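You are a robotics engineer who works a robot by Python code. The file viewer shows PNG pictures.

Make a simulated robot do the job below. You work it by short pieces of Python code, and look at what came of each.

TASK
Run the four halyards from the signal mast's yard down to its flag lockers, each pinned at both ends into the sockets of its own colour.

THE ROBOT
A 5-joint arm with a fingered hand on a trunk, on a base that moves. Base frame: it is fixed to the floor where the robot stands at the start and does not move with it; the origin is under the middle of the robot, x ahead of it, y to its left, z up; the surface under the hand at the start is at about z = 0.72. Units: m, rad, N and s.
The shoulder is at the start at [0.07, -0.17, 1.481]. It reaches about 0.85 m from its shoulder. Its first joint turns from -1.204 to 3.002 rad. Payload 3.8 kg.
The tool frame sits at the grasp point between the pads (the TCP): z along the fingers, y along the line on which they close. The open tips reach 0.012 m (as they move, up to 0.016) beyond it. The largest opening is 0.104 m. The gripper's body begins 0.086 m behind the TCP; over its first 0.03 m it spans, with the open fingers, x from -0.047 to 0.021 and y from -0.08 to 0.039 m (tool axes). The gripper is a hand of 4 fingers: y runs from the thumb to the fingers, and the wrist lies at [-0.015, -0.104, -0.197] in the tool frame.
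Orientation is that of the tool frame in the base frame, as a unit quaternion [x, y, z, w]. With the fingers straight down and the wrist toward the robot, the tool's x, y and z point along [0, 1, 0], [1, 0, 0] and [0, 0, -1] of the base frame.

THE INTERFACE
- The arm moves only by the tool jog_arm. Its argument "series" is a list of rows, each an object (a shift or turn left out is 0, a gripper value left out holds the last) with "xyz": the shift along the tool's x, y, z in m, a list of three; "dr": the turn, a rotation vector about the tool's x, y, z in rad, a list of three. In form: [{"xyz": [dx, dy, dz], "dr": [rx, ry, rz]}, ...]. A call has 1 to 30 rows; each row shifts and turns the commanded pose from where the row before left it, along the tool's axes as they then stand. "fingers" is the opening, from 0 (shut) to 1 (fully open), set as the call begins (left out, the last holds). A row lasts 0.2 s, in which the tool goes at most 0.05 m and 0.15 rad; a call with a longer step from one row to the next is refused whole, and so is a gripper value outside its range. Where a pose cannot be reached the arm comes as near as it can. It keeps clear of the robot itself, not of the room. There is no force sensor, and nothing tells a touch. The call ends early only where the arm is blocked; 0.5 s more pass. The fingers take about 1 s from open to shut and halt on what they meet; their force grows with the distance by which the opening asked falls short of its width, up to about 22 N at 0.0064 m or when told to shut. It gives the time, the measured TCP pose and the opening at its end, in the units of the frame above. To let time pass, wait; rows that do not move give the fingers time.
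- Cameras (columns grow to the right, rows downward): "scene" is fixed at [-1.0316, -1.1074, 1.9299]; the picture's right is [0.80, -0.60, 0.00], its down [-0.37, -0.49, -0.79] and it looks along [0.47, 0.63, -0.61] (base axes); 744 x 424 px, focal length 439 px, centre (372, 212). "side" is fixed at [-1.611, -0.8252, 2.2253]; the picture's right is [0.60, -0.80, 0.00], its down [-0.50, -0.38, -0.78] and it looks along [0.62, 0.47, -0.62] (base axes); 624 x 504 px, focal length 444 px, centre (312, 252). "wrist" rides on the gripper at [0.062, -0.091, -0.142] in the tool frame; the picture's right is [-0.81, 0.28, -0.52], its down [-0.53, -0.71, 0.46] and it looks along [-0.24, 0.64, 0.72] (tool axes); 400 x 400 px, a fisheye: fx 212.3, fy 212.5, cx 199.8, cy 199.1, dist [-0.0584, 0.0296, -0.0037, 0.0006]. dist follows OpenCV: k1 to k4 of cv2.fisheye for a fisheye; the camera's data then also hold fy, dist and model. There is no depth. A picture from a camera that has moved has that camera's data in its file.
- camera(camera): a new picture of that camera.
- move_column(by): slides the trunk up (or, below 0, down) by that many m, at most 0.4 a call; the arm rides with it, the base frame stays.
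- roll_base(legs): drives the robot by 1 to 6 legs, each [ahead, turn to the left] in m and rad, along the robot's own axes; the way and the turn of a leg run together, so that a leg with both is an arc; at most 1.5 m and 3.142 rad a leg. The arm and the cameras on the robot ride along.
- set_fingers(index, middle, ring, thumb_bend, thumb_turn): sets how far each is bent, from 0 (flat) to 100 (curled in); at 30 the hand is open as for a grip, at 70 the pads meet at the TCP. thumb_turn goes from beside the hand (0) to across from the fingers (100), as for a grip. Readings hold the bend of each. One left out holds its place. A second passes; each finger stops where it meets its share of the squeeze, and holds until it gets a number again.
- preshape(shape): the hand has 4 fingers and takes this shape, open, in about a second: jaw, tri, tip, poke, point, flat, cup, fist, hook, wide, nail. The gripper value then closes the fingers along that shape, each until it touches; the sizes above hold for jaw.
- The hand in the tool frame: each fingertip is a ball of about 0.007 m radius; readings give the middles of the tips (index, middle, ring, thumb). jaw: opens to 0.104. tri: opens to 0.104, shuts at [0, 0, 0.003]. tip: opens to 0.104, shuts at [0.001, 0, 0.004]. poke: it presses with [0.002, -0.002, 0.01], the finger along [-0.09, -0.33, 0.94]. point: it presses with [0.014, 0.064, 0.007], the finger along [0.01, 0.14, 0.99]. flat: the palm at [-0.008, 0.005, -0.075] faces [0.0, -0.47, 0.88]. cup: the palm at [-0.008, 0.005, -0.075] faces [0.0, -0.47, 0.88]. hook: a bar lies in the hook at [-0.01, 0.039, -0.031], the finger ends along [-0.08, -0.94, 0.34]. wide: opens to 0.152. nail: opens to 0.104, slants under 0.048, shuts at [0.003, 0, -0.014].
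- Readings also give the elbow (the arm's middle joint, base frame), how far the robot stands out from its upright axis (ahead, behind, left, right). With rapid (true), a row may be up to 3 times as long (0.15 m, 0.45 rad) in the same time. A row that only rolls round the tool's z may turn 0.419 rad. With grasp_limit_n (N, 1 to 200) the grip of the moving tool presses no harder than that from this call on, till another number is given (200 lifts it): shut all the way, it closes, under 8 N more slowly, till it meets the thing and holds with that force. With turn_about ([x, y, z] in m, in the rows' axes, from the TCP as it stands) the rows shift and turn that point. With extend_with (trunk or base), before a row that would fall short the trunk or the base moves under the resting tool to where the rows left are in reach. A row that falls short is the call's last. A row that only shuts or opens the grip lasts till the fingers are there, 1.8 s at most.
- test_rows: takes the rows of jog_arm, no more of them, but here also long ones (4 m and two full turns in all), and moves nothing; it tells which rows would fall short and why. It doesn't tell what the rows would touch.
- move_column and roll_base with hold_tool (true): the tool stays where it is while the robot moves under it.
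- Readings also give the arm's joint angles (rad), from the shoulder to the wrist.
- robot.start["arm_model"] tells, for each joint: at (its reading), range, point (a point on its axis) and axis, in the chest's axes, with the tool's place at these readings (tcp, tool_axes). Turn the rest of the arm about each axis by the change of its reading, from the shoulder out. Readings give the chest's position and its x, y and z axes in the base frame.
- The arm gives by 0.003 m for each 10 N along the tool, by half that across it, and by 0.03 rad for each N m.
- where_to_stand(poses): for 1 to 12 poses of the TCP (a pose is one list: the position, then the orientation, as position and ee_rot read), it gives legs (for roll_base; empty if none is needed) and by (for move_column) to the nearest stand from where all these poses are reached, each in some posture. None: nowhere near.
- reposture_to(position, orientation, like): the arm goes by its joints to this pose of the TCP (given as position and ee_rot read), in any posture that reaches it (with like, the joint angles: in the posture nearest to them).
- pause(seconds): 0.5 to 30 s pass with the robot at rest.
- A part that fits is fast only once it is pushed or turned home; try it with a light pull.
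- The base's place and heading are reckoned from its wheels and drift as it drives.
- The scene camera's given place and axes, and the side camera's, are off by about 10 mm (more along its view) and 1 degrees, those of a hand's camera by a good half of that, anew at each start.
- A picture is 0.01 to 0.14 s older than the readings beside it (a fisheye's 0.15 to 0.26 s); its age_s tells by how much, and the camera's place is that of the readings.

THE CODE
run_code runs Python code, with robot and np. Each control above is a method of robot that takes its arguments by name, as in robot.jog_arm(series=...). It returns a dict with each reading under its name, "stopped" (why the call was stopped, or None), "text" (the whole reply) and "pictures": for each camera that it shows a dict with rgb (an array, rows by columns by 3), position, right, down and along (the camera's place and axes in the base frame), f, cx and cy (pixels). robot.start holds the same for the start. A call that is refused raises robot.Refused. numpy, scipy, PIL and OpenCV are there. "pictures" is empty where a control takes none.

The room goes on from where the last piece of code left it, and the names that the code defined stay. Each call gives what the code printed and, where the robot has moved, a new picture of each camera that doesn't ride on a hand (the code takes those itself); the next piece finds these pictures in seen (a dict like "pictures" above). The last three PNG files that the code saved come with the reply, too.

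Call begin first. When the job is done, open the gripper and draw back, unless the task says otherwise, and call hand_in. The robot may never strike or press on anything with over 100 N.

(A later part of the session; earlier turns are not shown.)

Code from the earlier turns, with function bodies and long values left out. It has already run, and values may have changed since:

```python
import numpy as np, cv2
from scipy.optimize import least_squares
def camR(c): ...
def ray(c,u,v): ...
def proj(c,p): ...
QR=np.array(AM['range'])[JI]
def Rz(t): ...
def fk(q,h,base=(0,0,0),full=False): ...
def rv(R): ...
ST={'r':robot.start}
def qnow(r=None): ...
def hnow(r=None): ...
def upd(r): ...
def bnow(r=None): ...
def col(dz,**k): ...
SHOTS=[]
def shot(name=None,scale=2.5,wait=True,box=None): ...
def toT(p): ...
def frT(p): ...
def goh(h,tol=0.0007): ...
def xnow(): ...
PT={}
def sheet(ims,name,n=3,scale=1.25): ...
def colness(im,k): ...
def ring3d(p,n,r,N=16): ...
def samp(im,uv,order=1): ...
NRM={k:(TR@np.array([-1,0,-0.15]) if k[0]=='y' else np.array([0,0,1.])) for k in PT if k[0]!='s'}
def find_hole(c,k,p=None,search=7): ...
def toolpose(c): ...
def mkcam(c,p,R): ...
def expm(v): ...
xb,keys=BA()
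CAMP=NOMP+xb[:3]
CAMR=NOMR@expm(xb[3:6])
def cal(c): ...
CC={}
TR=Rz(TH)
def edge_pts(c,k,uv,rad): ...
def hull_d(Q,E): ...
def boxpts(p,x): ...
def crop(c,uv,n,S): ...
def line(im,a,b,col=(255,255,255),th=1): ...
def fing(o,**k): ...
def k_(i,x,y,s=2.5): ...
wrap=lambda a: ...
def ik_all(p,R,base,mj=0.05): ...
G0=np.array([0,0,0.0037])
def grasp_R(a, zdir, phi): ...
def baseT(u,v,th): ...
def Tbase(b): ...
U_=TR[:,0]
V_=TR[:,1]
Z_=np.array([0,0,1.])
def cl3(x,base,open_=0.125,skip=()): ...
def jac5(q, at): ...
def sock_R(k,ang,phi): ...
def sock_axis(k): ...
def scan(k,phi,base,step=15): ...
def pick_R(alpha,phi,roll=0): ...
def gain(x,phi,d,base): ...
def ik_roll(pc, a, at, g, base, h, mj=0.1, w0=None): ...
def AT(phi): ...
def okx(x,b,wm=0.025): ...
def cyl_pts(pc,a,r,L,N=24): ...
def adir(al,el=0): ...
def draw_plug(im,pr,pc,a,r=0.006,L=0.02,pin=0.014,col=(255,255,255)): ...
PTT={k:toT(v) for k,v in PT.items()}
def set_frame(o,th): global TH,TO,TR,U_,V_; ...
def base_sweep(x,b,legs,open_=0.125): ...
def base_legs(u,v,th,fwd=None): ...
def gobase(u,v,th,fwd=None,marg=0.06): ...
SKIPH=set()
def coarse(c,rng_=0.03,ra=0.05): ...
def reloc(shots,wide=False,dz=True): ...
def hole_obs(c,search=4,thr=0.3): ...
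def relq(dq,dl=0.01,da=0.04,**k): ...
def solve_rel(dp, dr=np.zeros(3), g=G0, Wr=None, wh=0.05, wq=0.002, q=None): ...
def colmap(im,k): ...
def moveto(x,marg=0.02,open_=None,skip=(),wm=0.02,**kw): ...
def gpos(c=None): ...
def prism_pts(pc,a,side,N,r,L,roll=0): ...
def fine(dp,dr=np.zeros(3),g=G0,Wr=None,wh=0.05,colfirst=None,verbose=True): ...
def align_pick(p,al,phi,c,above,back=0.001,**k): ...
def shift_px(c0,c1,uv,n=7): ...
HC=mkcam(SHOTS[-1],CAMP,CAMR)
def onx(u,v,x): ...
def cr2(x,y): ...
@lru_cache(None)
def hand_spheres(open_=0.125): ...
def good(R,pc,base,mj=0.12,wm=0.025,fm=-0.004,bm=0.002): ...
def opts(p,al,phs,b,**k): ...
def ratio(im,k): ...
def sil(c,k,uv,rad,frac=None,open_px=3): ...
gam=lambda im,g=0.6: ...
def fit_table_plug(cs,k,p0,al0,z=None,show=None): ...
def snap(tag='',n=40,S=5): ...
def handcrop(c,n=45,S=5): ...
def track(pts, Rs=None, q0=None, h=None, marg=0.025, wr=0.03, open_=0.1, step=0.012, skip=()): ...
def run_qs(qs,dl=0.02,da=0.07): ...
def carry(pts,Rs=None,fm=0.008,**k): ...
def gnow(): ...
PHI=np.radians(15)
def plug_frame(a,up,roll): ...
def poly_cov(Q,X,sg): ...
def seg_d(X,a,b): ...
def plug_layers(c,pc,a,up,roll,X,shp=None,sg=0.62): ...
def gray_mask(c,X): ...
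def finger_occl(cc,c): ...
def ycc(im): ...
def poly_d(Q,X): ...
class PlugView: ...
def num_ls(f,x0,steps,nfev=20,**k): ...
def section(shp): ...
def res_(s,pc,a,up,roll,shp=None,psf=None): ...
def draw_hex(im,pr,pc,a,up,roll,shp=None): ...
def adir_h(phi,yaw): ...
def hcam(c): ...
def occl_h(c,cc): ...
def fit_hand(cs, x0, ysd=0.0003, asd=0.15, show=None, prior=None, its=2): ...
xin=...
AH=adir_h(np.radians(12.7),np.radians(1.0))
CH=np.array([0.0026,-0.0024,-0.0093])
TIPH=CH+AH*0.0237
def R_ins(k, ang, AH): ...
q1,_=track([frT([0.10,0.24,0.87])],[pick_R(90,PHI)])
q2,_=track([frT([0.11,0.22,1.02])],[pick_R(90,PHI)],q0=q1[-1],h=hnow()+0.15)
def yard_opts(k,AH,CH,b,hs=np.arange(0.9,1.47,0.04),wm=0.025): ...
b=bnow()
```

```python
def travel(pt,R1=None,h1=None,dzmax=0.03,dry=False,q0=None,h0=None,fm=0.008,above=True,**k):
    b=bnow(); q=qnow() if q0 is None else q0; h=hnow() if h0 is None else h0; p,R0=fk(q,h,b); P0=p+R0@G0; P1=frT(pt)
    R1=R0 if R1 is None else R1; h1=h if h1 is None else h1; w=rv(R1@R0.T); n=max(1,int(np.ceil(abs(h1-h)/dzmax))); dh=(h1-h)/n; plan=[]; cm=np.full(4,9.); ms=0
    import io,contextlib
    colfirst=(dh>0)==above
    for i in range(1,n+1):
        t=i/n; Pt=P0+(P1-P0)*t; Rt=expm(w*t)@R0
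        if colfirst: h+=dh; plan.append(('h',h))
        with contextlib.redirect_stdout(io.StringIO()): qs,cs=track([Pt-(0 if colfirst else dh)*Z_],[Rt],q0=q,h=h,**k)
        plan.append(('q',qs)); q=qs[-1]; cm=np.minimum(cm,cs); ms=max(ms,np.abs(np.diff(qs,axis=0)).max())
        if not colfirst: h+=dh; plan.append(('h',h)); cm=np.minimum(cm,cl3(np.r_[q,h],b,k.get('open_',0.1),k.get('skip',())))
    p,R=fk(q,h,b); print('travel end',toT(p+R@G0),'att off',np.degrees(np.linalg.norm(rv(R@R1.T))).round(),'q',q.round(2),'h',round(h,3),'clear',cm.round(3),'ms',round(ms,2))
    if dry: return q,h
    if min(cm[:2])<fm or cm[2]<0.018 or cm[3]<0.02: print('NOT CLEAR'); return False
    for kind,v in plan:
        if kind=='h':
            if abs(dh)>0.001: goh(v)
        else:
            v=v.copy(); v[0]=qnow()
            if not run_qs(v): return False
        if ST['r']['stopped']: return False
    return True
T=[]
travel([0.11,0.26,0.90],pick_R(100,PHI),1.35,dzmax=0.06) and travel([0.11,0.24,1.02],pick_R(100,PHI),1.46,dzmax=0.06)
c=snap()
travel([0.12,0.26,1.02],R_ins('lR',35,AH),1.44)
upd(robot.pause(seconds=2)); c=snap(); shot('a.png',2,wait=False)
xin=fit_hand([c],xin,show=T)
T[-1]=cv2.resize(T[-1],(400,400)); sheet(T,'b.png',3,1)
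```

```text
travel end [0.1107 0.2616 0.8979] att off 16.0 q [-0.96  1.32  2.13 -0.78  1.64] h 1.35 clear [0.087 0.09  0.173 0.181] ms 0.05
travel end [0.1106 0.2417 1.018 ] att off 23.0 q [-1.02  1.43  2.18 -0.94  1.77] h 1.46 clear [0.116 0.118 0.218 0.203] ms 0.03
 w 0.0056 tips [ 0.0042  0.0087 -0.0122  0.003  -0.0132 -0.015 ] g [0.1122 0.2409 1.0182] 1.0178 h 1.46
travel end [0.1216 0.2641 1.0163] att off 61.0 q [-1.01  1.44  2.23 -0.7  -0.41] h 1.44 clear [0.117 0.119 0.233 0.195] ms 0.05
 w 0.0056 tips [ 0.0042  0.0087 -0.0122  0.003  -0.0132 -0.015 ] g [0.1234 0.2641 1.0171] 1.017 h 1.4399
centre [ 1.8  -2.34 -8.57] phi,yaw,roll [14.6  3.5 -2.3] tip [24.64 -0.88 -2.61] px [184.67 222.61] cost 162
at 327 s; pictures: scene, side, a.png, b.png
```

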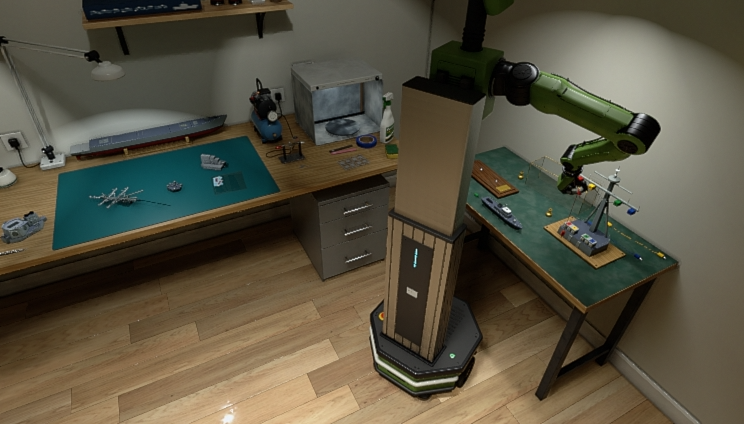

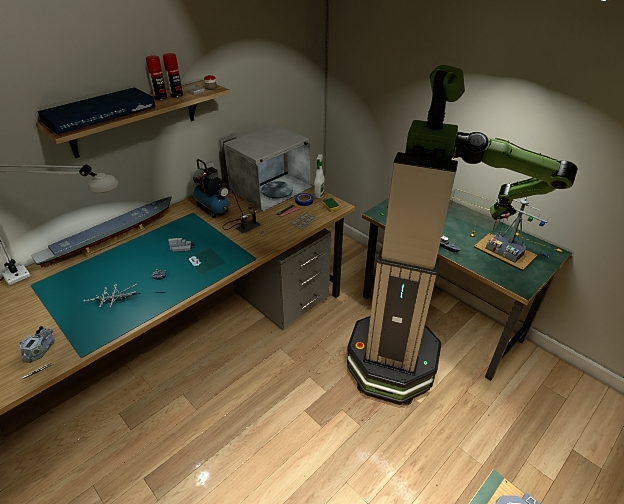

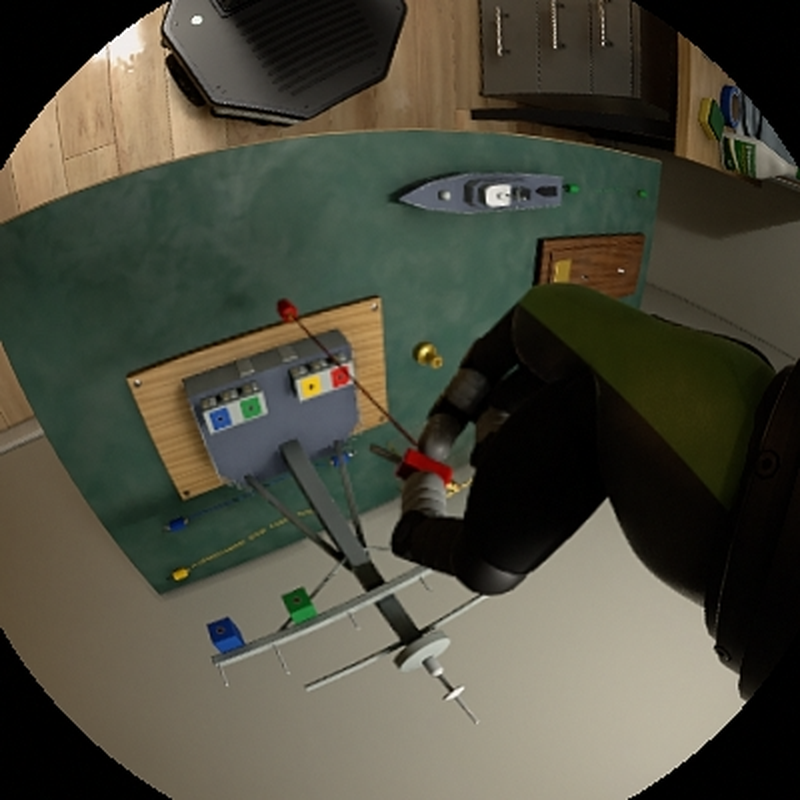

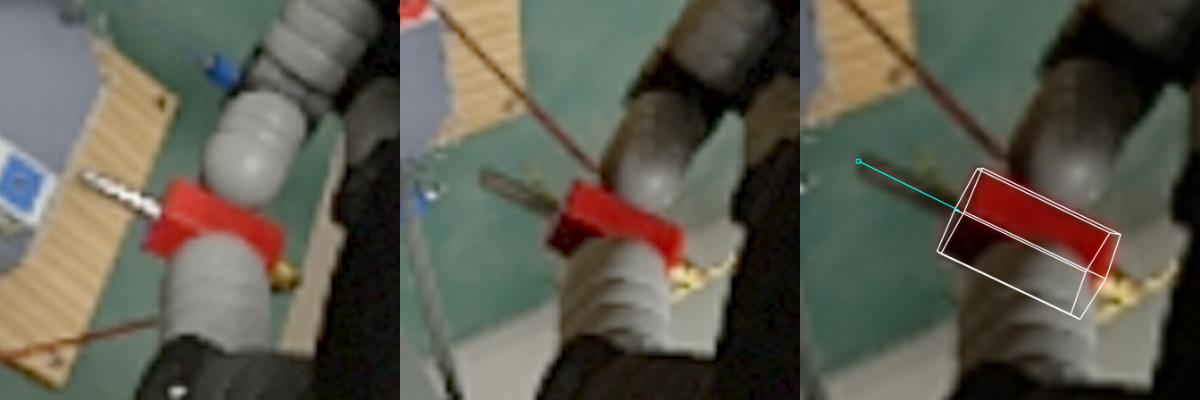

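```python
def line_qs(qa,qb,h,Pa,Pb,b,g=None,step=0.012):
    g=G0 if g is None else g
    n=int(max(np.linalg.norm(Pb-Pa)/step,np.abs(qb-qa).max()/0.06))+1; qs=[qa]; off=np.zeros(5)
    for t in np.arange(1,n+1)/n:
        qr=qa+(qb-qa)*t; Pt=Pa+(Pb-Pa)*t
        def f(x):
            p,R=fk(x,h,b); return np.r_[p+R@g-Pt,0.02*(x-qr)]
        q=least_squares(f,np.clip(qr+off,QR[:,0]+0.031,QR[:,1]-0.031),bounds=(QR[:,0]+0.03,QR[:,1]-0.03),x_scale=0.05,max_nfev=20).x; off=q-qr; qs.append(q)
    return np.array(qs)
def travel_x(xt,dzmax=0.03,dry=False,x0=None,fm=0.008,wm=0.018,above=True,open_=0.1,skip=()):
    b=bnow(); x0=xnow() if x0 is None else np.array(x0); xt=np.array(xt)
    Pg=lambda x:(lambda p,R:p+R@G0)(*fk(x[:5],x[5],b))
    P0,P1=Pg(x0),Pg(xt); n=max(1,int(np.ceil(abs(xt[5]-x0[5])/dzmax))); dh=(xt[5]-x0[5])/n; colfirst=(dh>0)==above
    q=x0[:5];h=x0[5];plan=[];cm=np.full(4,9.);ms=0
    for i in range(1,n+1):
        t=i/n; qr=x0[:5]+(xt[:5]-x0[:5])*t; Pt=P0+(P1-P0)*t
        if colfirst: h+=dh; plan.append(('h',h))
        qs=line_qs(q,qr,h,Pg(np.r_[q,h]),Pt-(0 if colfirst else dh)*Z_,b); plan.append(('q',qs)); q=qs[-1]
        cm=np.minimum(cm,np.min([cl3(np.r_[x,h],b,open_,skip) for x in qs[1:]],0)); ms=max(ms,np.abs(np.diff(qs,axis=0)).max())
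        if not colfirst: h+=dh; plan.append(('h',h)); cm=np.minimum(cm,cl3(np.r_[q,h],b,open_,skip))
    print('travel to',toT(Pg(np.r_[q,h])),'q',q.round(2),'h',round(h,3),'clear',cm.round(3),'ms',round(ms,2))
    if min(cm[:2])<fm or cm[2]<wm or cm[3]<0.02: print('NOT CLEAR'); return False
    if dry: return True
    for kind,v in plan:
        if kind=='h':
            if abs(dh)>0.001: goh(v)
        else:
            v=v.copy(); v[0]=qnow()
            if not run_qs(v): return False
        if ST['r']['stopped']: return False
    return True
def xsol(pt,R,near=None,g=None,mj=0.05):
    xs=ik_all(frT(pt)-R@(G0 if g is None else g),R,bnow(),mj); near=xnow() if near is None else near
    return min(xs,key=lambda x:np.abs(x-near).sum()) if xs else None
xa=xsol([0.13,0.30,1.02],R_ins('lR',45,AH)); xb_=xsol([0.155,0.53,1.02],R_ins('lR',45,AH),xa); print(xa,xb_)
ok=travel_x(xa) and travel_x(xb_,dzmax=0.04)
upd(robot.pause(seconds=2)); c=shot('a.png',2)
```

```text
[-0.838   1.2319  1.554   1.0544 -0.7526  1.3949] [-0.2659  1.6133  2.3596  0.1603 -0.0735  1.1387]
travel to [0.1334 0.3038 1.013 ] q [-0.94  1.45  2.36 -0.82 -0.76] h 1.395 clear [0.129 0.147 0.236 0.178] ms 0.01
travel to [0.1546 0.5303 1.0199] q [-0.27  1.61  2.36  0.16 -0.07] h 1.139 clear [0.101 0.124 0.123 0.158] ms 0.09
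at 366 s; pictures: scene, side, a.png
```

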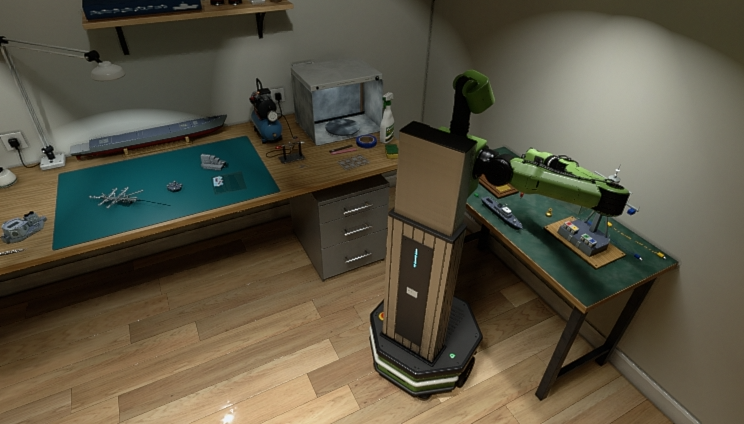

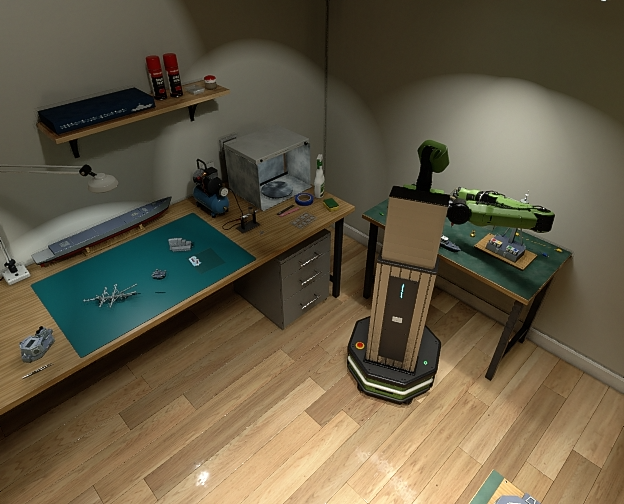

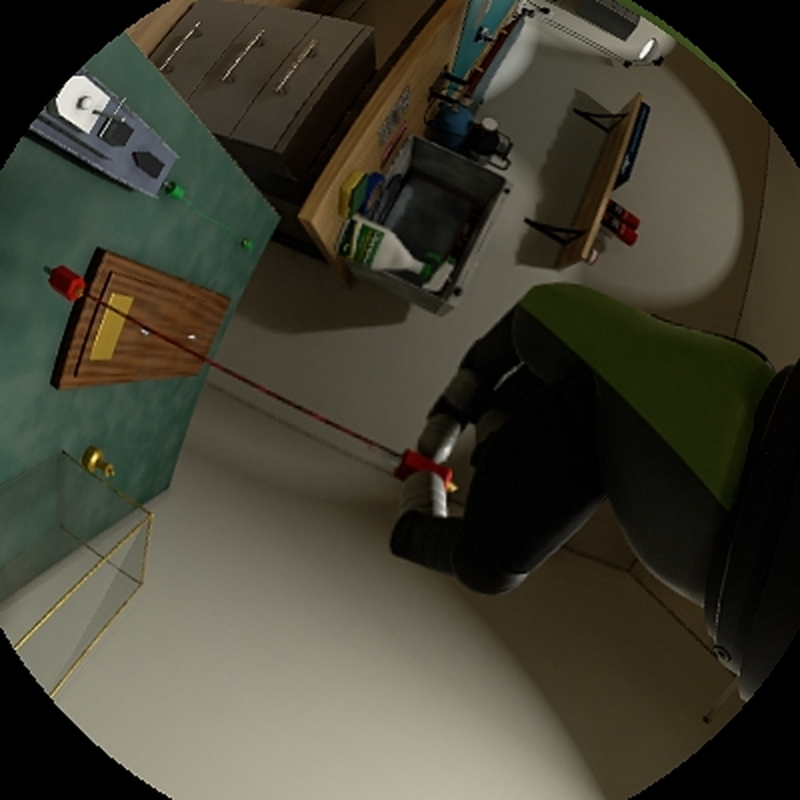

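```python
col(-0.062)
x1_=xsol([0.175,0.47,0.915],R_ins('lR',45,AH)); x2_=xsol([0.195,0.40,0.875],R_ins('lR',35,AH),x1_); x3_=xsol([0.219,0.317,0.845],R_ins('lR',20,AH),x2_); print(x1_,x2_,x3_)
ok=travel_x(x1_,dzmax=0.015) and travel_x(x2_,dzmax=0.015)
c=shot('a.png',2)
ok=ok and travel_x(x3_,dzmax=0.012)
c=shot('b.png',2.5); print(xnow(),gnow())
```

```text
[-0.529   1.4264  2.0946  0.4388 -0.3956  1.1485] [-0.6239  1.2305  1.8737  0.5401 -0.5573  1.1917] [-0.5934  1.0072  1.5935  0.6138 -0.6556  1.2405]
travel to [0.175  0.4699 0.9149] q [-0.53  1.43  2.09  0.44 -0.4 ] h 1.148 clear [0.083 0.089 0.084 0.241] ms 0.05
travel to [0.1962 0.3994 0.875 ] q [-0.62  1.23  1.87  0.54 -0.56] h 1.192 clear [0.073 0.085 0.063 0.258] ms 0.02
travel to [0.2197 0.3182 0.845 ] q [-0.59  1.01  1.59  0.61 -0.66] h 1.24 clear [0.044 0.059 0.061 0.28 ] ms 0.03
[-0.597   1.014   1.6     0.606  -0.654   1.2404] [0.22   0.3184 0.8461]
at 395 s; pictures: scene, side, a.png, b.png
```

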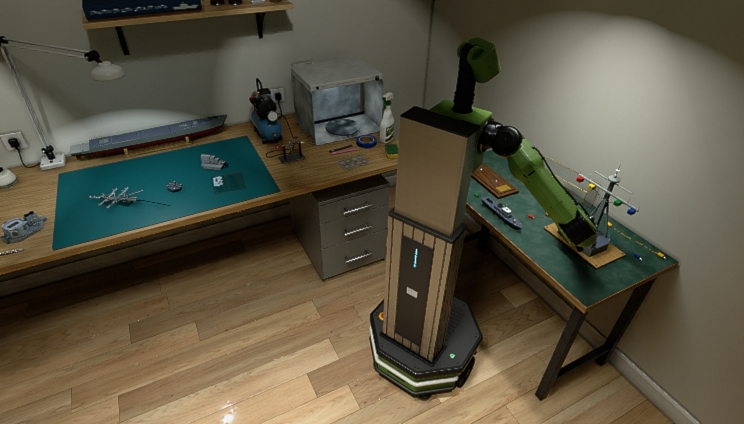

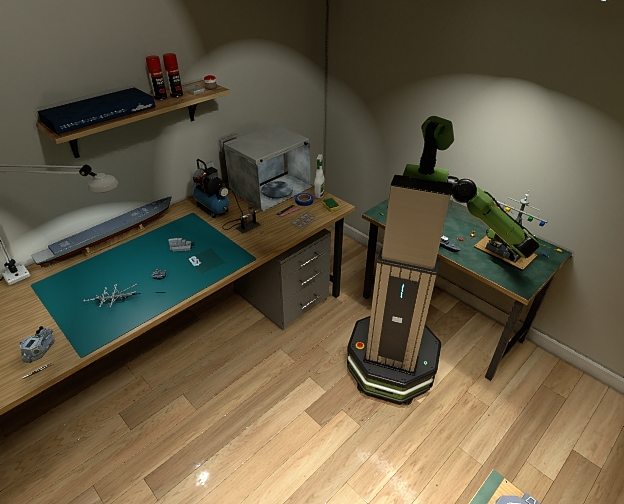

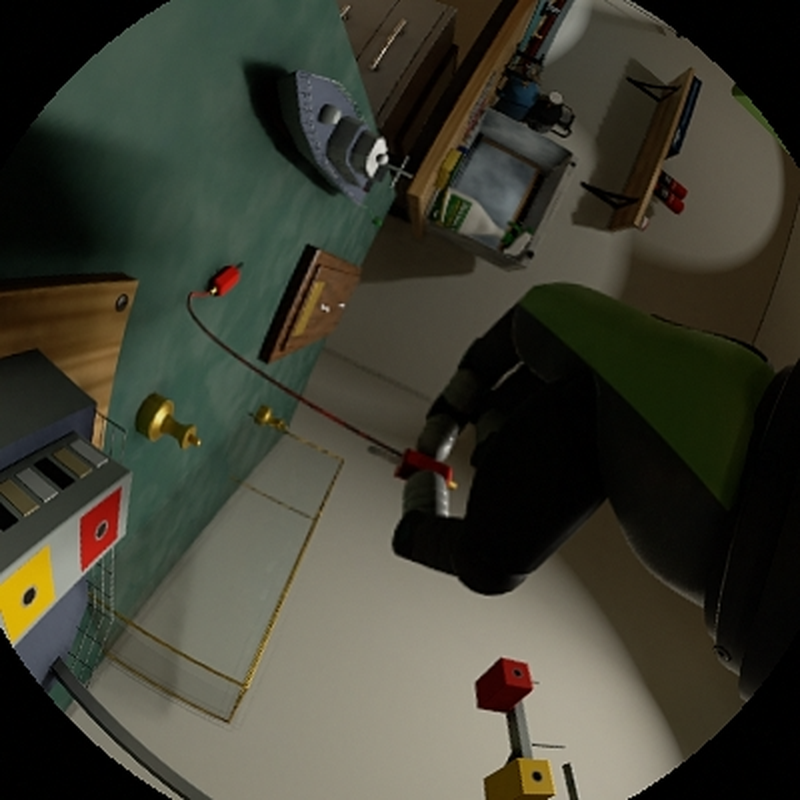

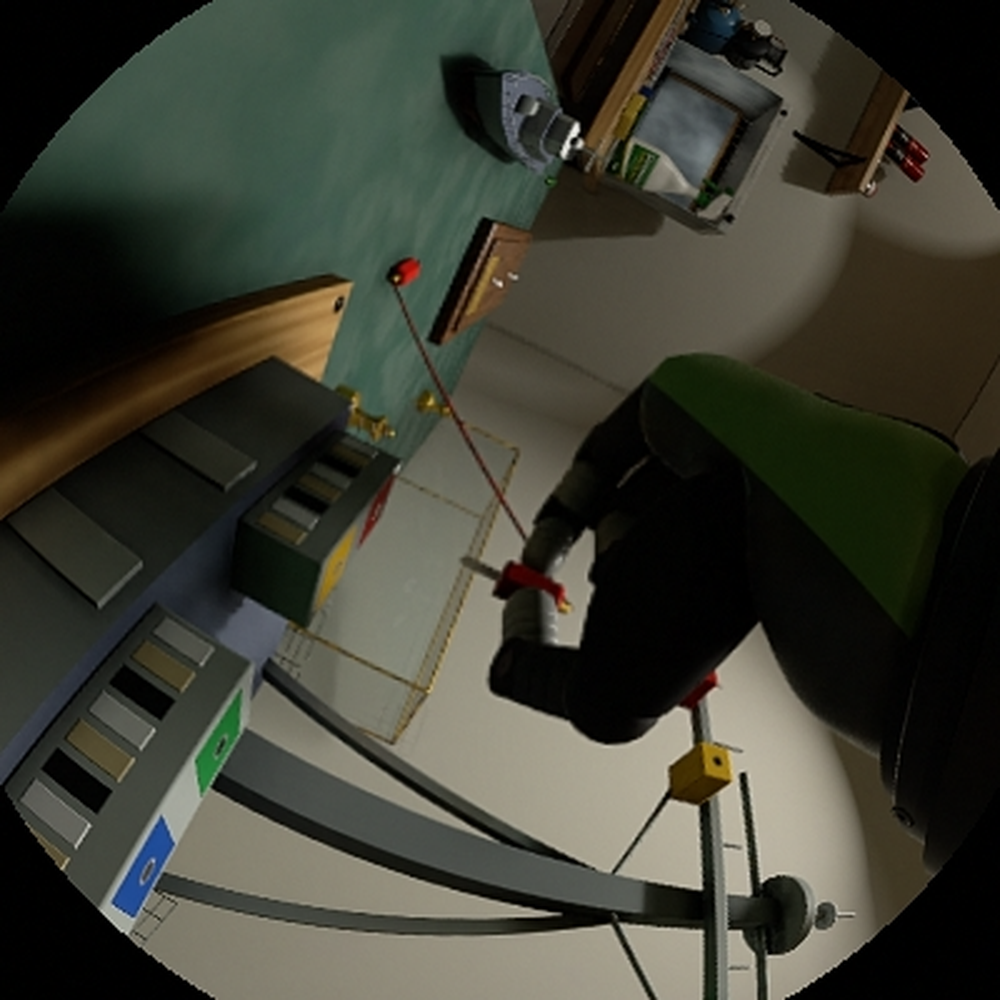

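```python
# patch size from the early top views (made with the first frame)
TO0=None
def patch_ext(c,k,PTk,Rm):
    g=np.arange(-0.016,0.016,0.0002); uu,vv=np.meshgrid(g,g); Pw=PTk+uu[...,None]*Rm[:,0]+vv[...,None]*Rm[:,1]
    v=samp(colness(c['rgb'],k[1]),proj(c,Pw)); m=v>0.5*np.median(v[(np.hypot(uu,vv)>0.005)&(np.hypot(uu,vv)<0.007)])
    row=m[np.abs(np.abs(g)-0.006)<0.001].mean(0)>0.5; colm=m[:,np.abs(np.abs(g)-0.006)<0.001].mean(1)>0.5
    return g[row][[0,-1]]*1000,g[colm][[0,-1]]*1000
for k in ('lR','lY','lG','lB'):
    j=keys.index(k); print(k,patch_ext(CC[3],k,xb[6+3*j:9+3*j],Rz(np.radians(-8.83))))
c=SHOTS[-1]; cc=cal(c)
T=[]
for k in ('lR','lY','lG','lB','yY'):
    im,pr=crop(cc,proj(cc,PT[k]),28,6); im=gam(im,0.8)
    Q=pr(ring3d(PT[k],NRM[k],0.0032))
    for i in range(16): line(im,Q[i],Q[i-1])
    if k[0]=='l':
        Q=pr(np.array([PT[k]+a*U_*0.01+b*V_*0.01 for a,b in ((1,1),(1,-1),(-1,-1),(-1,1))]))
        for i in range(4): line(im,Q[i],Q[i-1])
    T.append(im)
T.append(gam(crop(hcam(c),proj(HC,TIPH-AH*0.012),28,6)[0],0.7))
sheet(T,'a.png',3,1.2)
```

```text
lR (array([-9.8,  9.6]), array([-8.8,  8.6]))
lY (array([-10.2,   9.6]), array([-8.8,  8.8]))
lG (array([-10.2,   9.8]), array([-8.8,  9.2]))
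lB (array([-9.8,  9.4]), array([-8.2,  8.8]))
at 395 s; pictures: a.png
```

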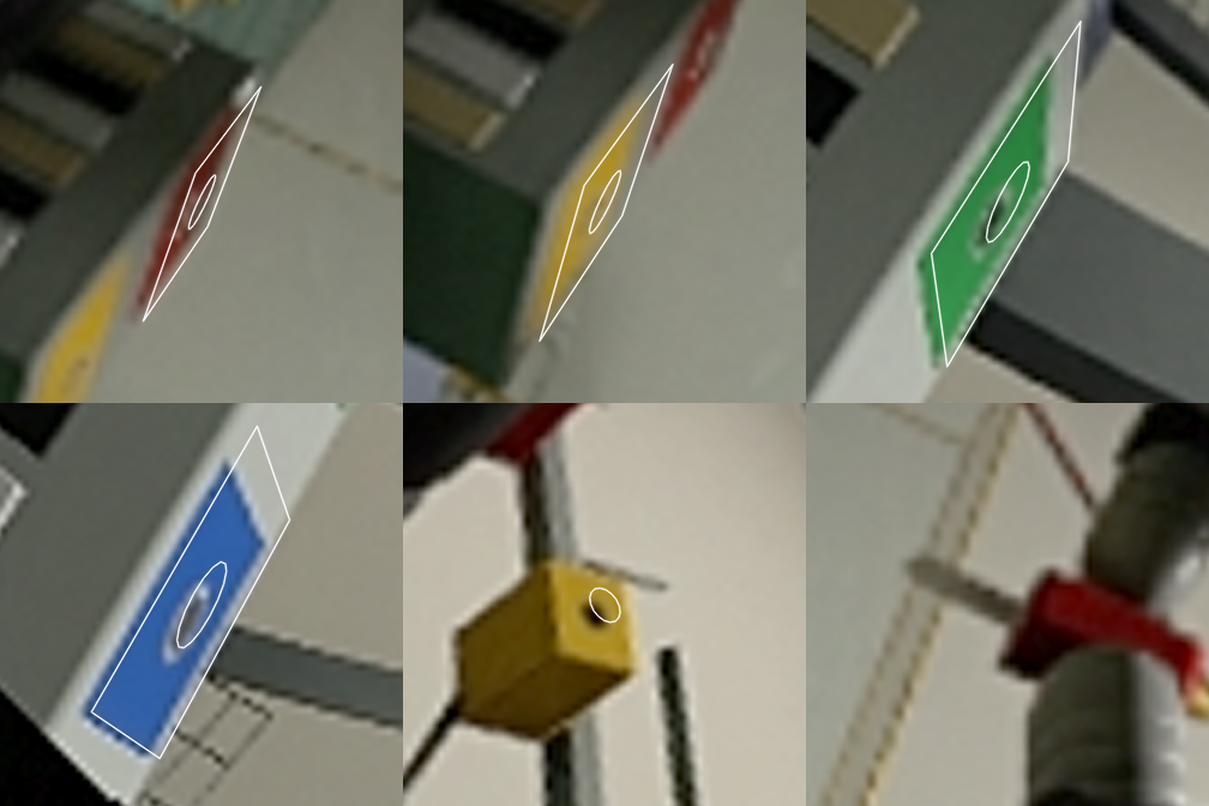

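```python
def patch_model(c,k):
    gu=np.arange(-0.00975,0.01,0.0005);gv=np.arange(-0.00875,0.009,0.0005); uu,vv=np.meshgrid(gu,gv); m=np.hypot(uu,vv)>0.0031
    Pw=PT[k]+uu[m][:,None]*U_+vv[m][:,None]*V_; q=proj(c,Pw); a=proj(c,Pw+0.0005*U_)-q; b=proj(c,Pw+0.0005*V_)-q; w=np.abs(a[:,0]*b[:,1]-a[:,1]*b[:,0])
    return (q*w[:,None]).sum(0)/w.sum(),w.sum()
def chroma_proj(im,k):
    y=ycc(im); d={'R':(-0.33,0.94),'Y':(-0.9,0.4),'G':(-0.35,-0.93),'B':(0.85,-0.5)}[k]; return y[...,1]*d[0]+y[...,2]*d[1]
def patch_obs(c,k):
    d=c['position']-PT[k]
    if d[2]/np.linalg.norm(d)<0.05: return None
    Q=proj(c,np.array([PT[k]+a*U_*0.01+b*V_*0.009 for a,b in ((1,1),(1,-1),(-1,-1),(-1,1))]))
    if Q.min()<5 or Q.max()>394 or np.hypot(*(Q-200).T).max()>228: return None
    cm,area=patch_model(c,k); cn=np.maximum(colness(c['rgb'],k[1]),0); X=np.stack(np.meshgrid(np.arange(max(0,int(Q[:,0].min())-9),min(400,int(Q[:,0].max())+10)),np.arange(max(0,int(Q[:,1].min())-9),min(400,int(Q[:,1].max())+10))),-1).reshape(-1,2)
    ch=chroma_proj(c['rgb'],k[1])[X[:,1],X[:,0]]; gate=cv2.dilate((colmap(c['rgb'],k[1])>-15 if k[1]=='Y' else cn>18).astype(np.uint8),np.ones((5,5),np.uint8))[X[:,1],X[:,0]]
    sh=np.zeros(2)
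    for band in (4,3,2.5,2.5):
        dd=poly_d(Q+sh,X).min(1); m=dd>-band
        top=np.percentile(ch[m],97); base=np.median(ch[(dd<-2)&(dd>-5)])
        if top-base<12: return None
        w=np.clip((ch-base)/(top-base)-0.1,0,0.8)*m*gate
        if w.sum()<1: return None
        cen=(X*w[:,None]).sum(0)/w.sum(); sh=cen-cm
    return cen,w.sum()/0.8/area
SKIPP=set()
def pnp(c,skip=(),verbose=True,sp=0.0012,sr=0.003,e0=None):
    c0=cal(c); e=np.zeros(6) if e0 is None else e0.copy()
    mk=lambda e:mkcam(c0,c0['position']+e[:3],expm(e[3:])@camR(c0))
    for it in range(3):
        cc=mk(e); ob=[]
        for k in NRM:
            if k in skip or k in SKIPH: continue
            d=cc['position']-PT[k]; cosv=d@NRM[k]/np.linalg.norm(d); r=find_hole(cc,k,search=4 if it==0 else 1.5) if cosv>0.3 else None
            if r is not None and r[1]>0.3: ob.append((k,'h',r[0],0.15))
            elif k[0]=='l':
                r=patch_obs(cc,k)
                if r is not None and 0.75<r[1]<1.3: ob.append((k,'p',r[0]-(patch_model(cc,k)[0]-proj(cc,PT[k])),0.25))
        if not ob: break
        f=lambda e:np.r_[np.concatenate([(proj(mk(e),PT[k])-uv)/sd for k,_,uv,sd in ob]),e[:3]/sp,e[3:]/sr]
        s=least_squares(f,e,x_scale=1e-3,loss='soft_l1',f_scale=1.5); e=s.x
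    cc=mk(e); cc['e']=e; cc['n']=len(ob)
    if verbose: print(' pnp',[(k+t,(proj(cc,PT[k])-uv).round(1).tolist()) for k,t,uv,sd in ob],'e',(e*1000).round(1))
    return cc
def tool_of(cc):
    R=camR(cc)@CAMR.T; return cc['position']-R@CAMP,R
def pin_profile(c,tip,a,n=(0.003,0.011)):
    # mean colour across the pin, and along it, in pixels from the model line
    t0,t1=proj(HC,tip),proj(HC,tip-a*0.014); ax=(t0-t1)/np.linalg.norm(t0-t1); nr=np.array([-ax[1],ax[0]]); Lp=np.linalg.norm(t0-t1)
    s=np.arange(-Lp-4,6,0.25); w=np.arange(-7,7.01,0.25); G=t0+s[None,:,None]*ax+w[:,None,None]*nr
    return np.stack([samp(c['rgb'][...,i].astype(float),G,3) for i in range(3)],-1),s,w,t0,ax,nr
cc=pnp(c); p,R=tool_of(cc); print('tip',toT(p+R@TIPH)-PTT['lR'],'axis',TR.T@R@AH)
cc=pnp(SHOTS[-2])
ims=[]
for i in (-1,-2,-3,-4,-5,-6):
    im,s_,w_2,t0,ax,nr=pin_profile(SHOTS[i],TIPH,AH); im=np.clip(im,0,255).astype(np.uint8); im=cv2.resize(gam(im,0.7),None,fx=3,fy=3,interpolation=cv2.INTER_LINEAR)
    line(im,np.array([0,28.5*3]),np.array([im.shape[1],28.5*3]),(0,255,255)); x0=(np.argmin(np.abs(s_))+.5)*3; line(im,np.array([x0,0]),np.array([x0,200]),(0,255,255)); ims.append(im)
sheet(ims,'a.png',3,1); print(t0,ax,nr)
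```

```text
pnp [('yYh', [0.0, -0.0]), ('lYp', [0.1, 0.3]), ('lGp', [0.1, -0.5]), ('lBp', [-0.1, 0.2])] e [-1.1  1.7  0.7  1.1 -1.4  0. ]
tip [0.0029 0.0018 0.0295] axis [-0.0011 -0.0039 -1.    ]
 pnp [('yRh', [-0.0, 0.1]), ('yYh', [0.1, -0.1]), ('lRh', [-0.0, 0.2]), ('lYh', [-0.0, -0.2])] e [-0.4  2.8 -0.6  1.  -2.8 -3.1]
[183.9518 222.3281] [-0.9065 -0.4222] [ 0.4222 -0.9065]
at 395 s; pictures: a.png
```

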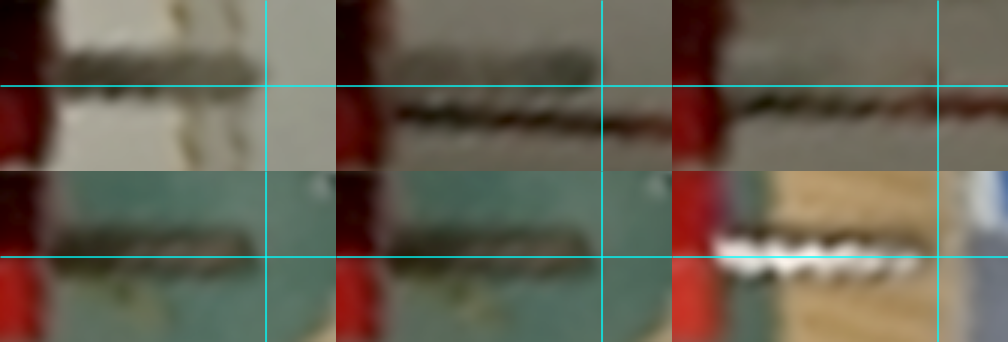

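```python
def ony(uv,y):
    o,d=ray(HC,*uv); return o+d*(y-o[1])/d[1]
def set_inhand(tip_px,base_px,ycen,yaw):
    global TIPH,AH,CH
    yaw=np.radians(yaw); TIPH=ony(tip_px,ycen+0.0235*np.sin(yaw)); Bp=ony(base_px,ycen+0.0105*np.sin(yaw)); AH=(TIPH-Bp)/np.linalg.norm(TIPH-Bp); CH=TIPH-AH*0.0235
    print('in hand: tip',(TIPH*1000).round(2),'phi',np.degrees(np.arctan2(AH[2],AH[0])).round(1),'yaw',np.degrees(np.arcsin(AH[1])).round(1),'centre',(CH*1000).round(2))
print(np.mean([s['tips'][[0,3]] for s in SHOTS[-8:]],0))
set_inhand(t0-0.7*ax-0.9*nr,t0-17*ax-0.75*nr,-0.0023,1.0)
def tip_err(k,cc):
    p,R=tool_of(cc); return p+R@TIPH-PT[k],R@AH
def depth_dir(k,cc):
    p,R=tool_of(cc); a=sock_axis(k); d=p+R@TIPH-cc['position']; d-=a*(d@a); return d/np.linalg.norm(d)
def align(k,height,cc,off=(0,0),wh=0.05,wa=0.1):
    # off: (along the line of sight, across it)
    e,a=tip_err(k,cc); ax_=sock_axis(k); d=depth_dir(k,cc); tgt=-ax_*height+off[0]*d+off[1]*np.cross(ax_,d)
    Wr=wa*(np.eye(3)-np.outer(ax_,ax_))+0.004*np.outer(ax_,ax_)
    return fine(tgt-e,np.cross(a,ax_),TIPH,Wr,wh)
def report(k,cc):
    e,a=tip_err(k,cc); ax_=sock_axis(k); d=depth_dir(k,cc); x=np.cross(ax_,d)
    print(' tip: gap %.1f  depth %.2f  across %.2f mm | tilt depth %.1f across %.1f deg'%(-e@ax_*1e3,e@d*1e3,e@x*1e3,np.degrees(a@d),np.degrees(a@x))); return np.array([-e@ax_,e@d,e@x])
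cc=pnp(SHOTS[-1]); report('lR',cc)
for i in range(3):
    align('lR',0.030,cc); c=shot(); cc=pnp(c,e0=cc['e']); r_=report('lR',cc)
    if np.abs(r_[1:]).max()<0.00035: break
```

```text
[[ 0.0039  0.0086 -0.0127]
 [ 0.0027 -0.013  -0.0151]]
in hand: tip [24.79 -1.89 -2.79] phi 13.7 yaw 1.0 centre [ 1.97 -2.31 -8.35]
 pnp [('yYh', [0.0, -0.0]), ('lYp', [0.1, 0.3]), ('lGp', [0.1, -0.5]), ('lBp', [-0.1, 0.2])] e [-1.1  1.7  0.7  1.1 -1.4  0. ]
 tip: gap 30.1  depth 4.49  across 1.86 mm | tilt depth 0.6 across 0.6 deg
  fine dq [-0.0145  0.0156 -0.0026  0.0156  0.0132  0.0008] left [ 0.0016  0.001  -0.0021] [-0.  -0.   0.9]
 pnp [('yYh', [0.0, -0.0]), ('lYp', [-0.0, 0.6]), ('lGp', [0.1, -0.7]), ('lBp', [-0.2, 0.1])] e [-0.7  2.3 -1.   1.7 -2.  -0.4]
 tip: gap 29.9  depth -0.29  across 0.65 mm | tilt depth 0.0 across -0.0 deg
  fine dq [-0.001   0.0002  0.0031 -0.0031 -0.0007 -0.    ] left [-0.     -0.0001  0.    ] [ 0. -0.  0.]
 pnp [('yYh', [-0.0, 0.0]), ('lRp', [1.1, -1.6]), ('lYp', [-0.5, 1.4]), ('lGp', [0.0, -0.2]), ('lBp', [0.0, 0.1])] e [-1.   1.5 -0.5  2.   3.   2. ]
 tip: gap 30.4  depth -0.33  across -0.92 mm | tilt depth -0.1 across -0.3 deg
  fine dq [ 0.0024 -0.003  -0.0012 -0.0025 -0.0053 -0.0002] left [-0.0003 -0.0002  0.0004] [ 0.   0.  -0.2]
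 pnp [('yYh', [-0.0, 0.0]), ('lRp', [1.4, -2.1]), ('lYp', [-0.5, 1.5]), ('lGp', [0.0, -0.2]), ('lBp', [0.0, 0.1])] e [-1.6  1.9 -0.3  0.7  2.6  3.2]
 tip: gap 30.4  depth 0.36  across -0.80 mm | tilt depth 0.0 across 0.2 deg
at 399 s; pictures: scene, side
```

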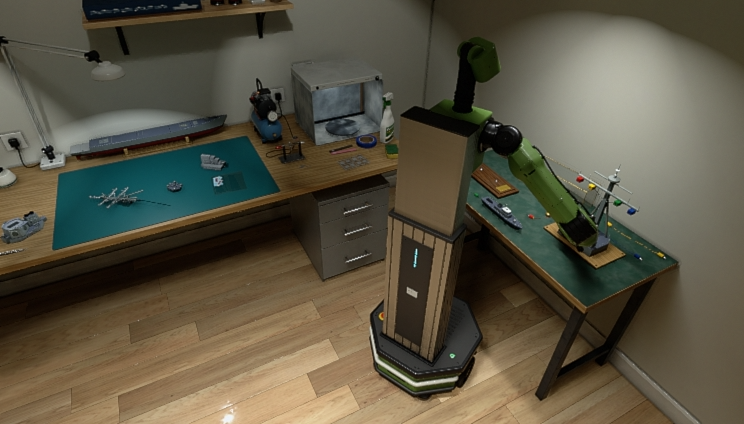

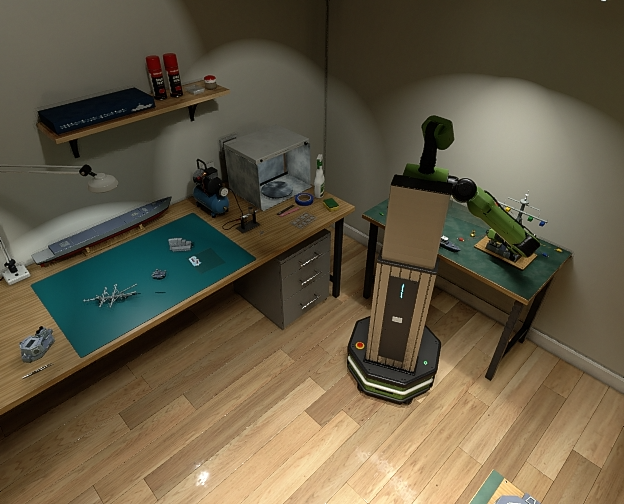

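```python
def overlay(cc,ks,n=22,S=8,g=0.8):
    T=[]
    for k in ks:
        im,pr=crop(cc,proj(cc,PT[k]),n,S); im=gam(im,g); Q=pr(ring3d(PT[k],NRM[k],0.0032))
        for i in range(0,16): line(im,Q[i],Q[i-1],(0,255,255))
        if k[0]=='l':
            Q=pr(np.array([PT[k]+a*U_*0.01+b*V_*0.009 for a,b in ((1,1),(1,-1),(-1,-1),(-1,1))]))
            for i in range(4): line(im,Q[i],Q[i-1])
        T.append(im)
    return T
col(0.02); c=shot(); cc=pnp(c); report('lR',cc)
sheet(overlay(cc,['lR','lY','lG','lB','yY','yR']),'a.png',3,1)
```

```text
pnp [('yYh', [-0.0, -0.1]), ('lRp', [0.4, 0.0]), ('lYp', [0.3, 0.3]), ('lGh', [-0.1, 0.0]), ('lBh', [-0.0, -0.0])] e [-1.3  1.8 -0.   1.8 -2.4  2.7]
 tip: gap 49.8  depth 0.62  across -0.02 mm | tilt depth 0.2 across 0.4 deg
at 400 s; pictures: scene, side, a.png
```

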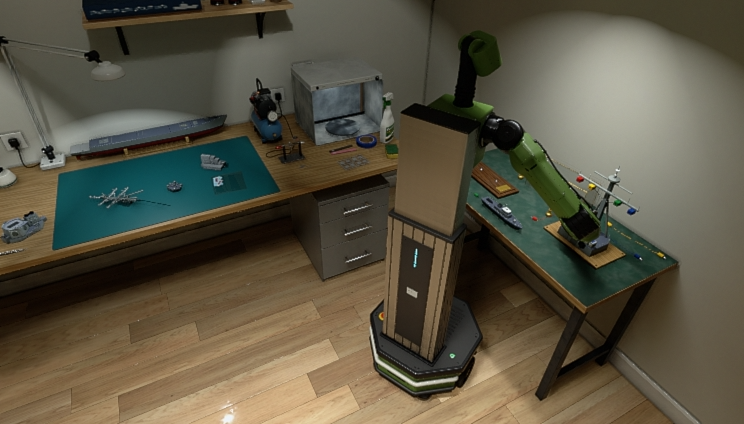

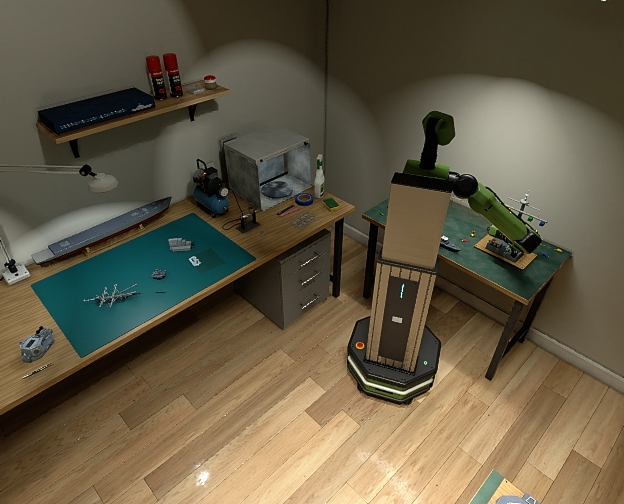

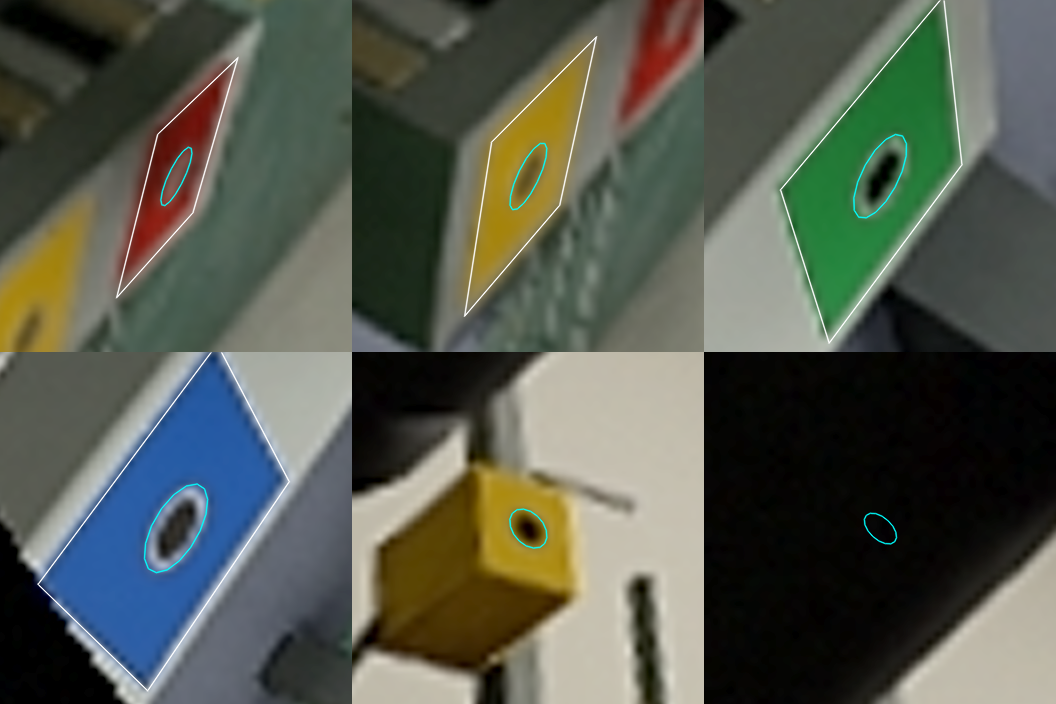

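```python
fing(0,grasp_limit_n=20)
GAP=[0.0498]
def down(d): 
    col(-d); GAP[0]-=d
def look(k,ref=None,n=34,S=6,g=0.65):
    c=shot(); uv=proj(HC,CH+AH*0.012); im,pr=crop(hcam(c),uv,n,S); im=gam(im,g)
    for s_ in (TIPH,CH+AH*0.0097,CH-AH*0.0097): cv2.circle(im,tuple(pr(s_).astype(int)),2,(0,255,255))
    cv2.putText(im,'%.1f'%(GAP[0]*1000),(5,20),0,0.7,(255,255,0),2); T.append(im)
    e,a=tip_err(k,cal(c)); print('gap',round(GAP[0]*1000,1),'read',(toT(PT[k]+e)-PTT[k]).round(4)*1000,'tips',(c['tips'][[0,3]].ravel()*1000).round(1),'w',ST['r']['width']); return c
T=[]
look('lR'); down(0.04); look('lR'); down(0.008); look('lR'); down(0.002); look('lR'); down(0.002); look('lR'); down(0.002); look('lR')
sheet(T,'a.png',3,1)
```

```text
gap 49.8 read [ 2.3 -1.2 49.4] tips [  3.3   9.7 -13.2   2.6 -12.7 -15. ] w 0.0043
gap 9.8 read [ 1.8 -2.1  9.8] tips [  3.3   9.7 -13.2   2.6 -12.7 -15. ] w 0.0043
gap 1.8 read [ 1.9 -2.   1.8] tips [  3.3   9.7 -13.2   2.6 -12.7 -15. ] w 0.0043
gap -0.2 read [ 1.8 -0.7 -0. ] tips [  3.3   9.7 -13.2   2.6 -12.7 -15. ] w 0.0043
gap -2.2 read [ 1.3 -0.7 -1.4] tips [  3.3   9.7 -13.2   2.6 -12.7 -15. ] w 0.0044
gap -4.2 read [ 1.5 -1.4 -4.3] tips [  3.3   9.7 -13.2   2.  -12.1 -15.1] w 0.0044
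at 408 s; pictures: scene, side, a.png
```

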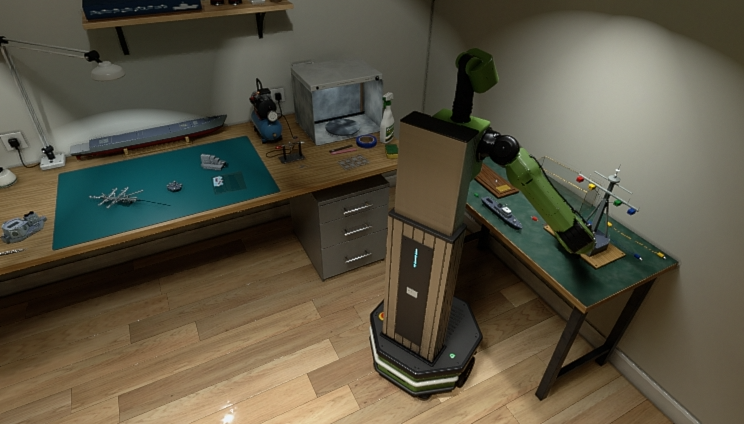

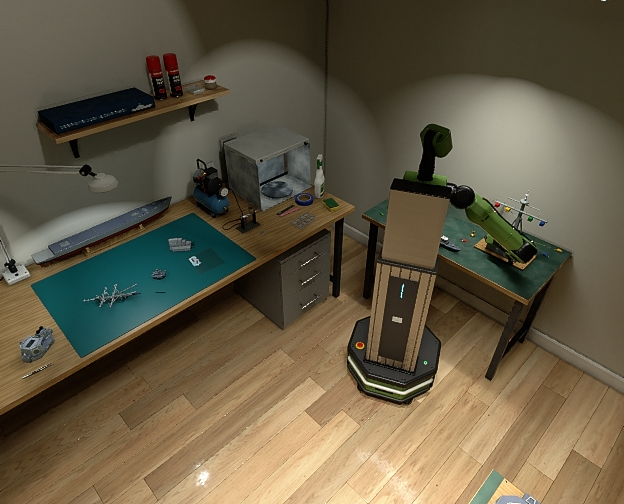

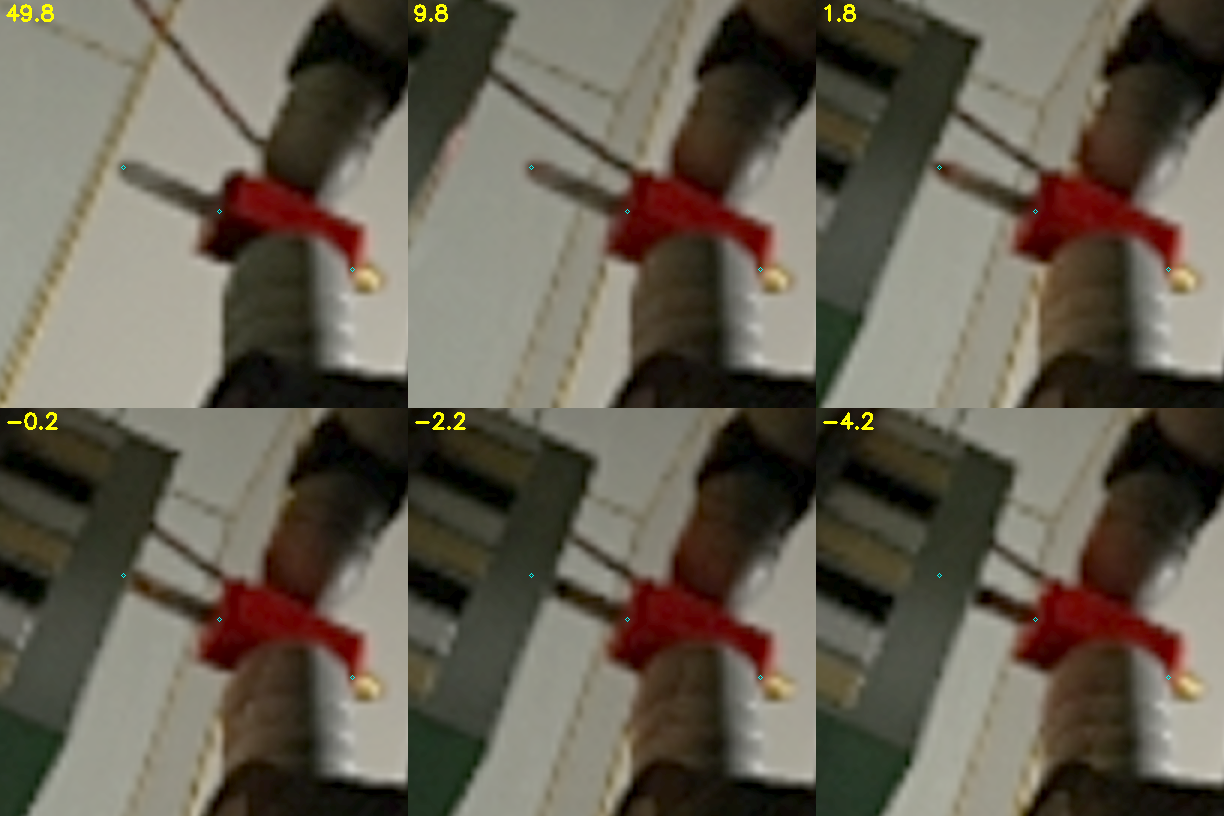

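```python
T=[]
for i in range(6):
    down(0.002); c=look('lR')
sheet(T,'a.png',3,1)
```

```text
gap -6.2 read [ 0.8 -0.1 -5.4] tips [  4.1   8.  -12.8   2.3 -12.7 -15.3] w 0.0039
gap -8.2 read [ 2.1 -1.4 -8.6] tips [  3.    7.9 -12.4   1.4 -12.3 -15.2] w 0.0034
gap -10.2 read [  2.8  -1.8 -10.1] tips [  3.    7.9 -12.4   1.4 -12.3 -15.2] w 0.0034
gap -12.2 read [  1.3  -1.9 -10.4] tips [  3.    7.9 -12.4   1.4 -12.3 -15.2] w 0.0034
gap -14.2 read [  0.8  -0.8 -13.9] tips [  3.    7.9 -12.4   1.4 -12.3 -15.2] w 0.0034
gap -16.2 read [  0.2  -1.1 -15.5] tips [  3.    7.9 -12.4   1.4 -12.3 -15.2] w 0.0034
at 416 s; pictures: scene, side, a.png
```

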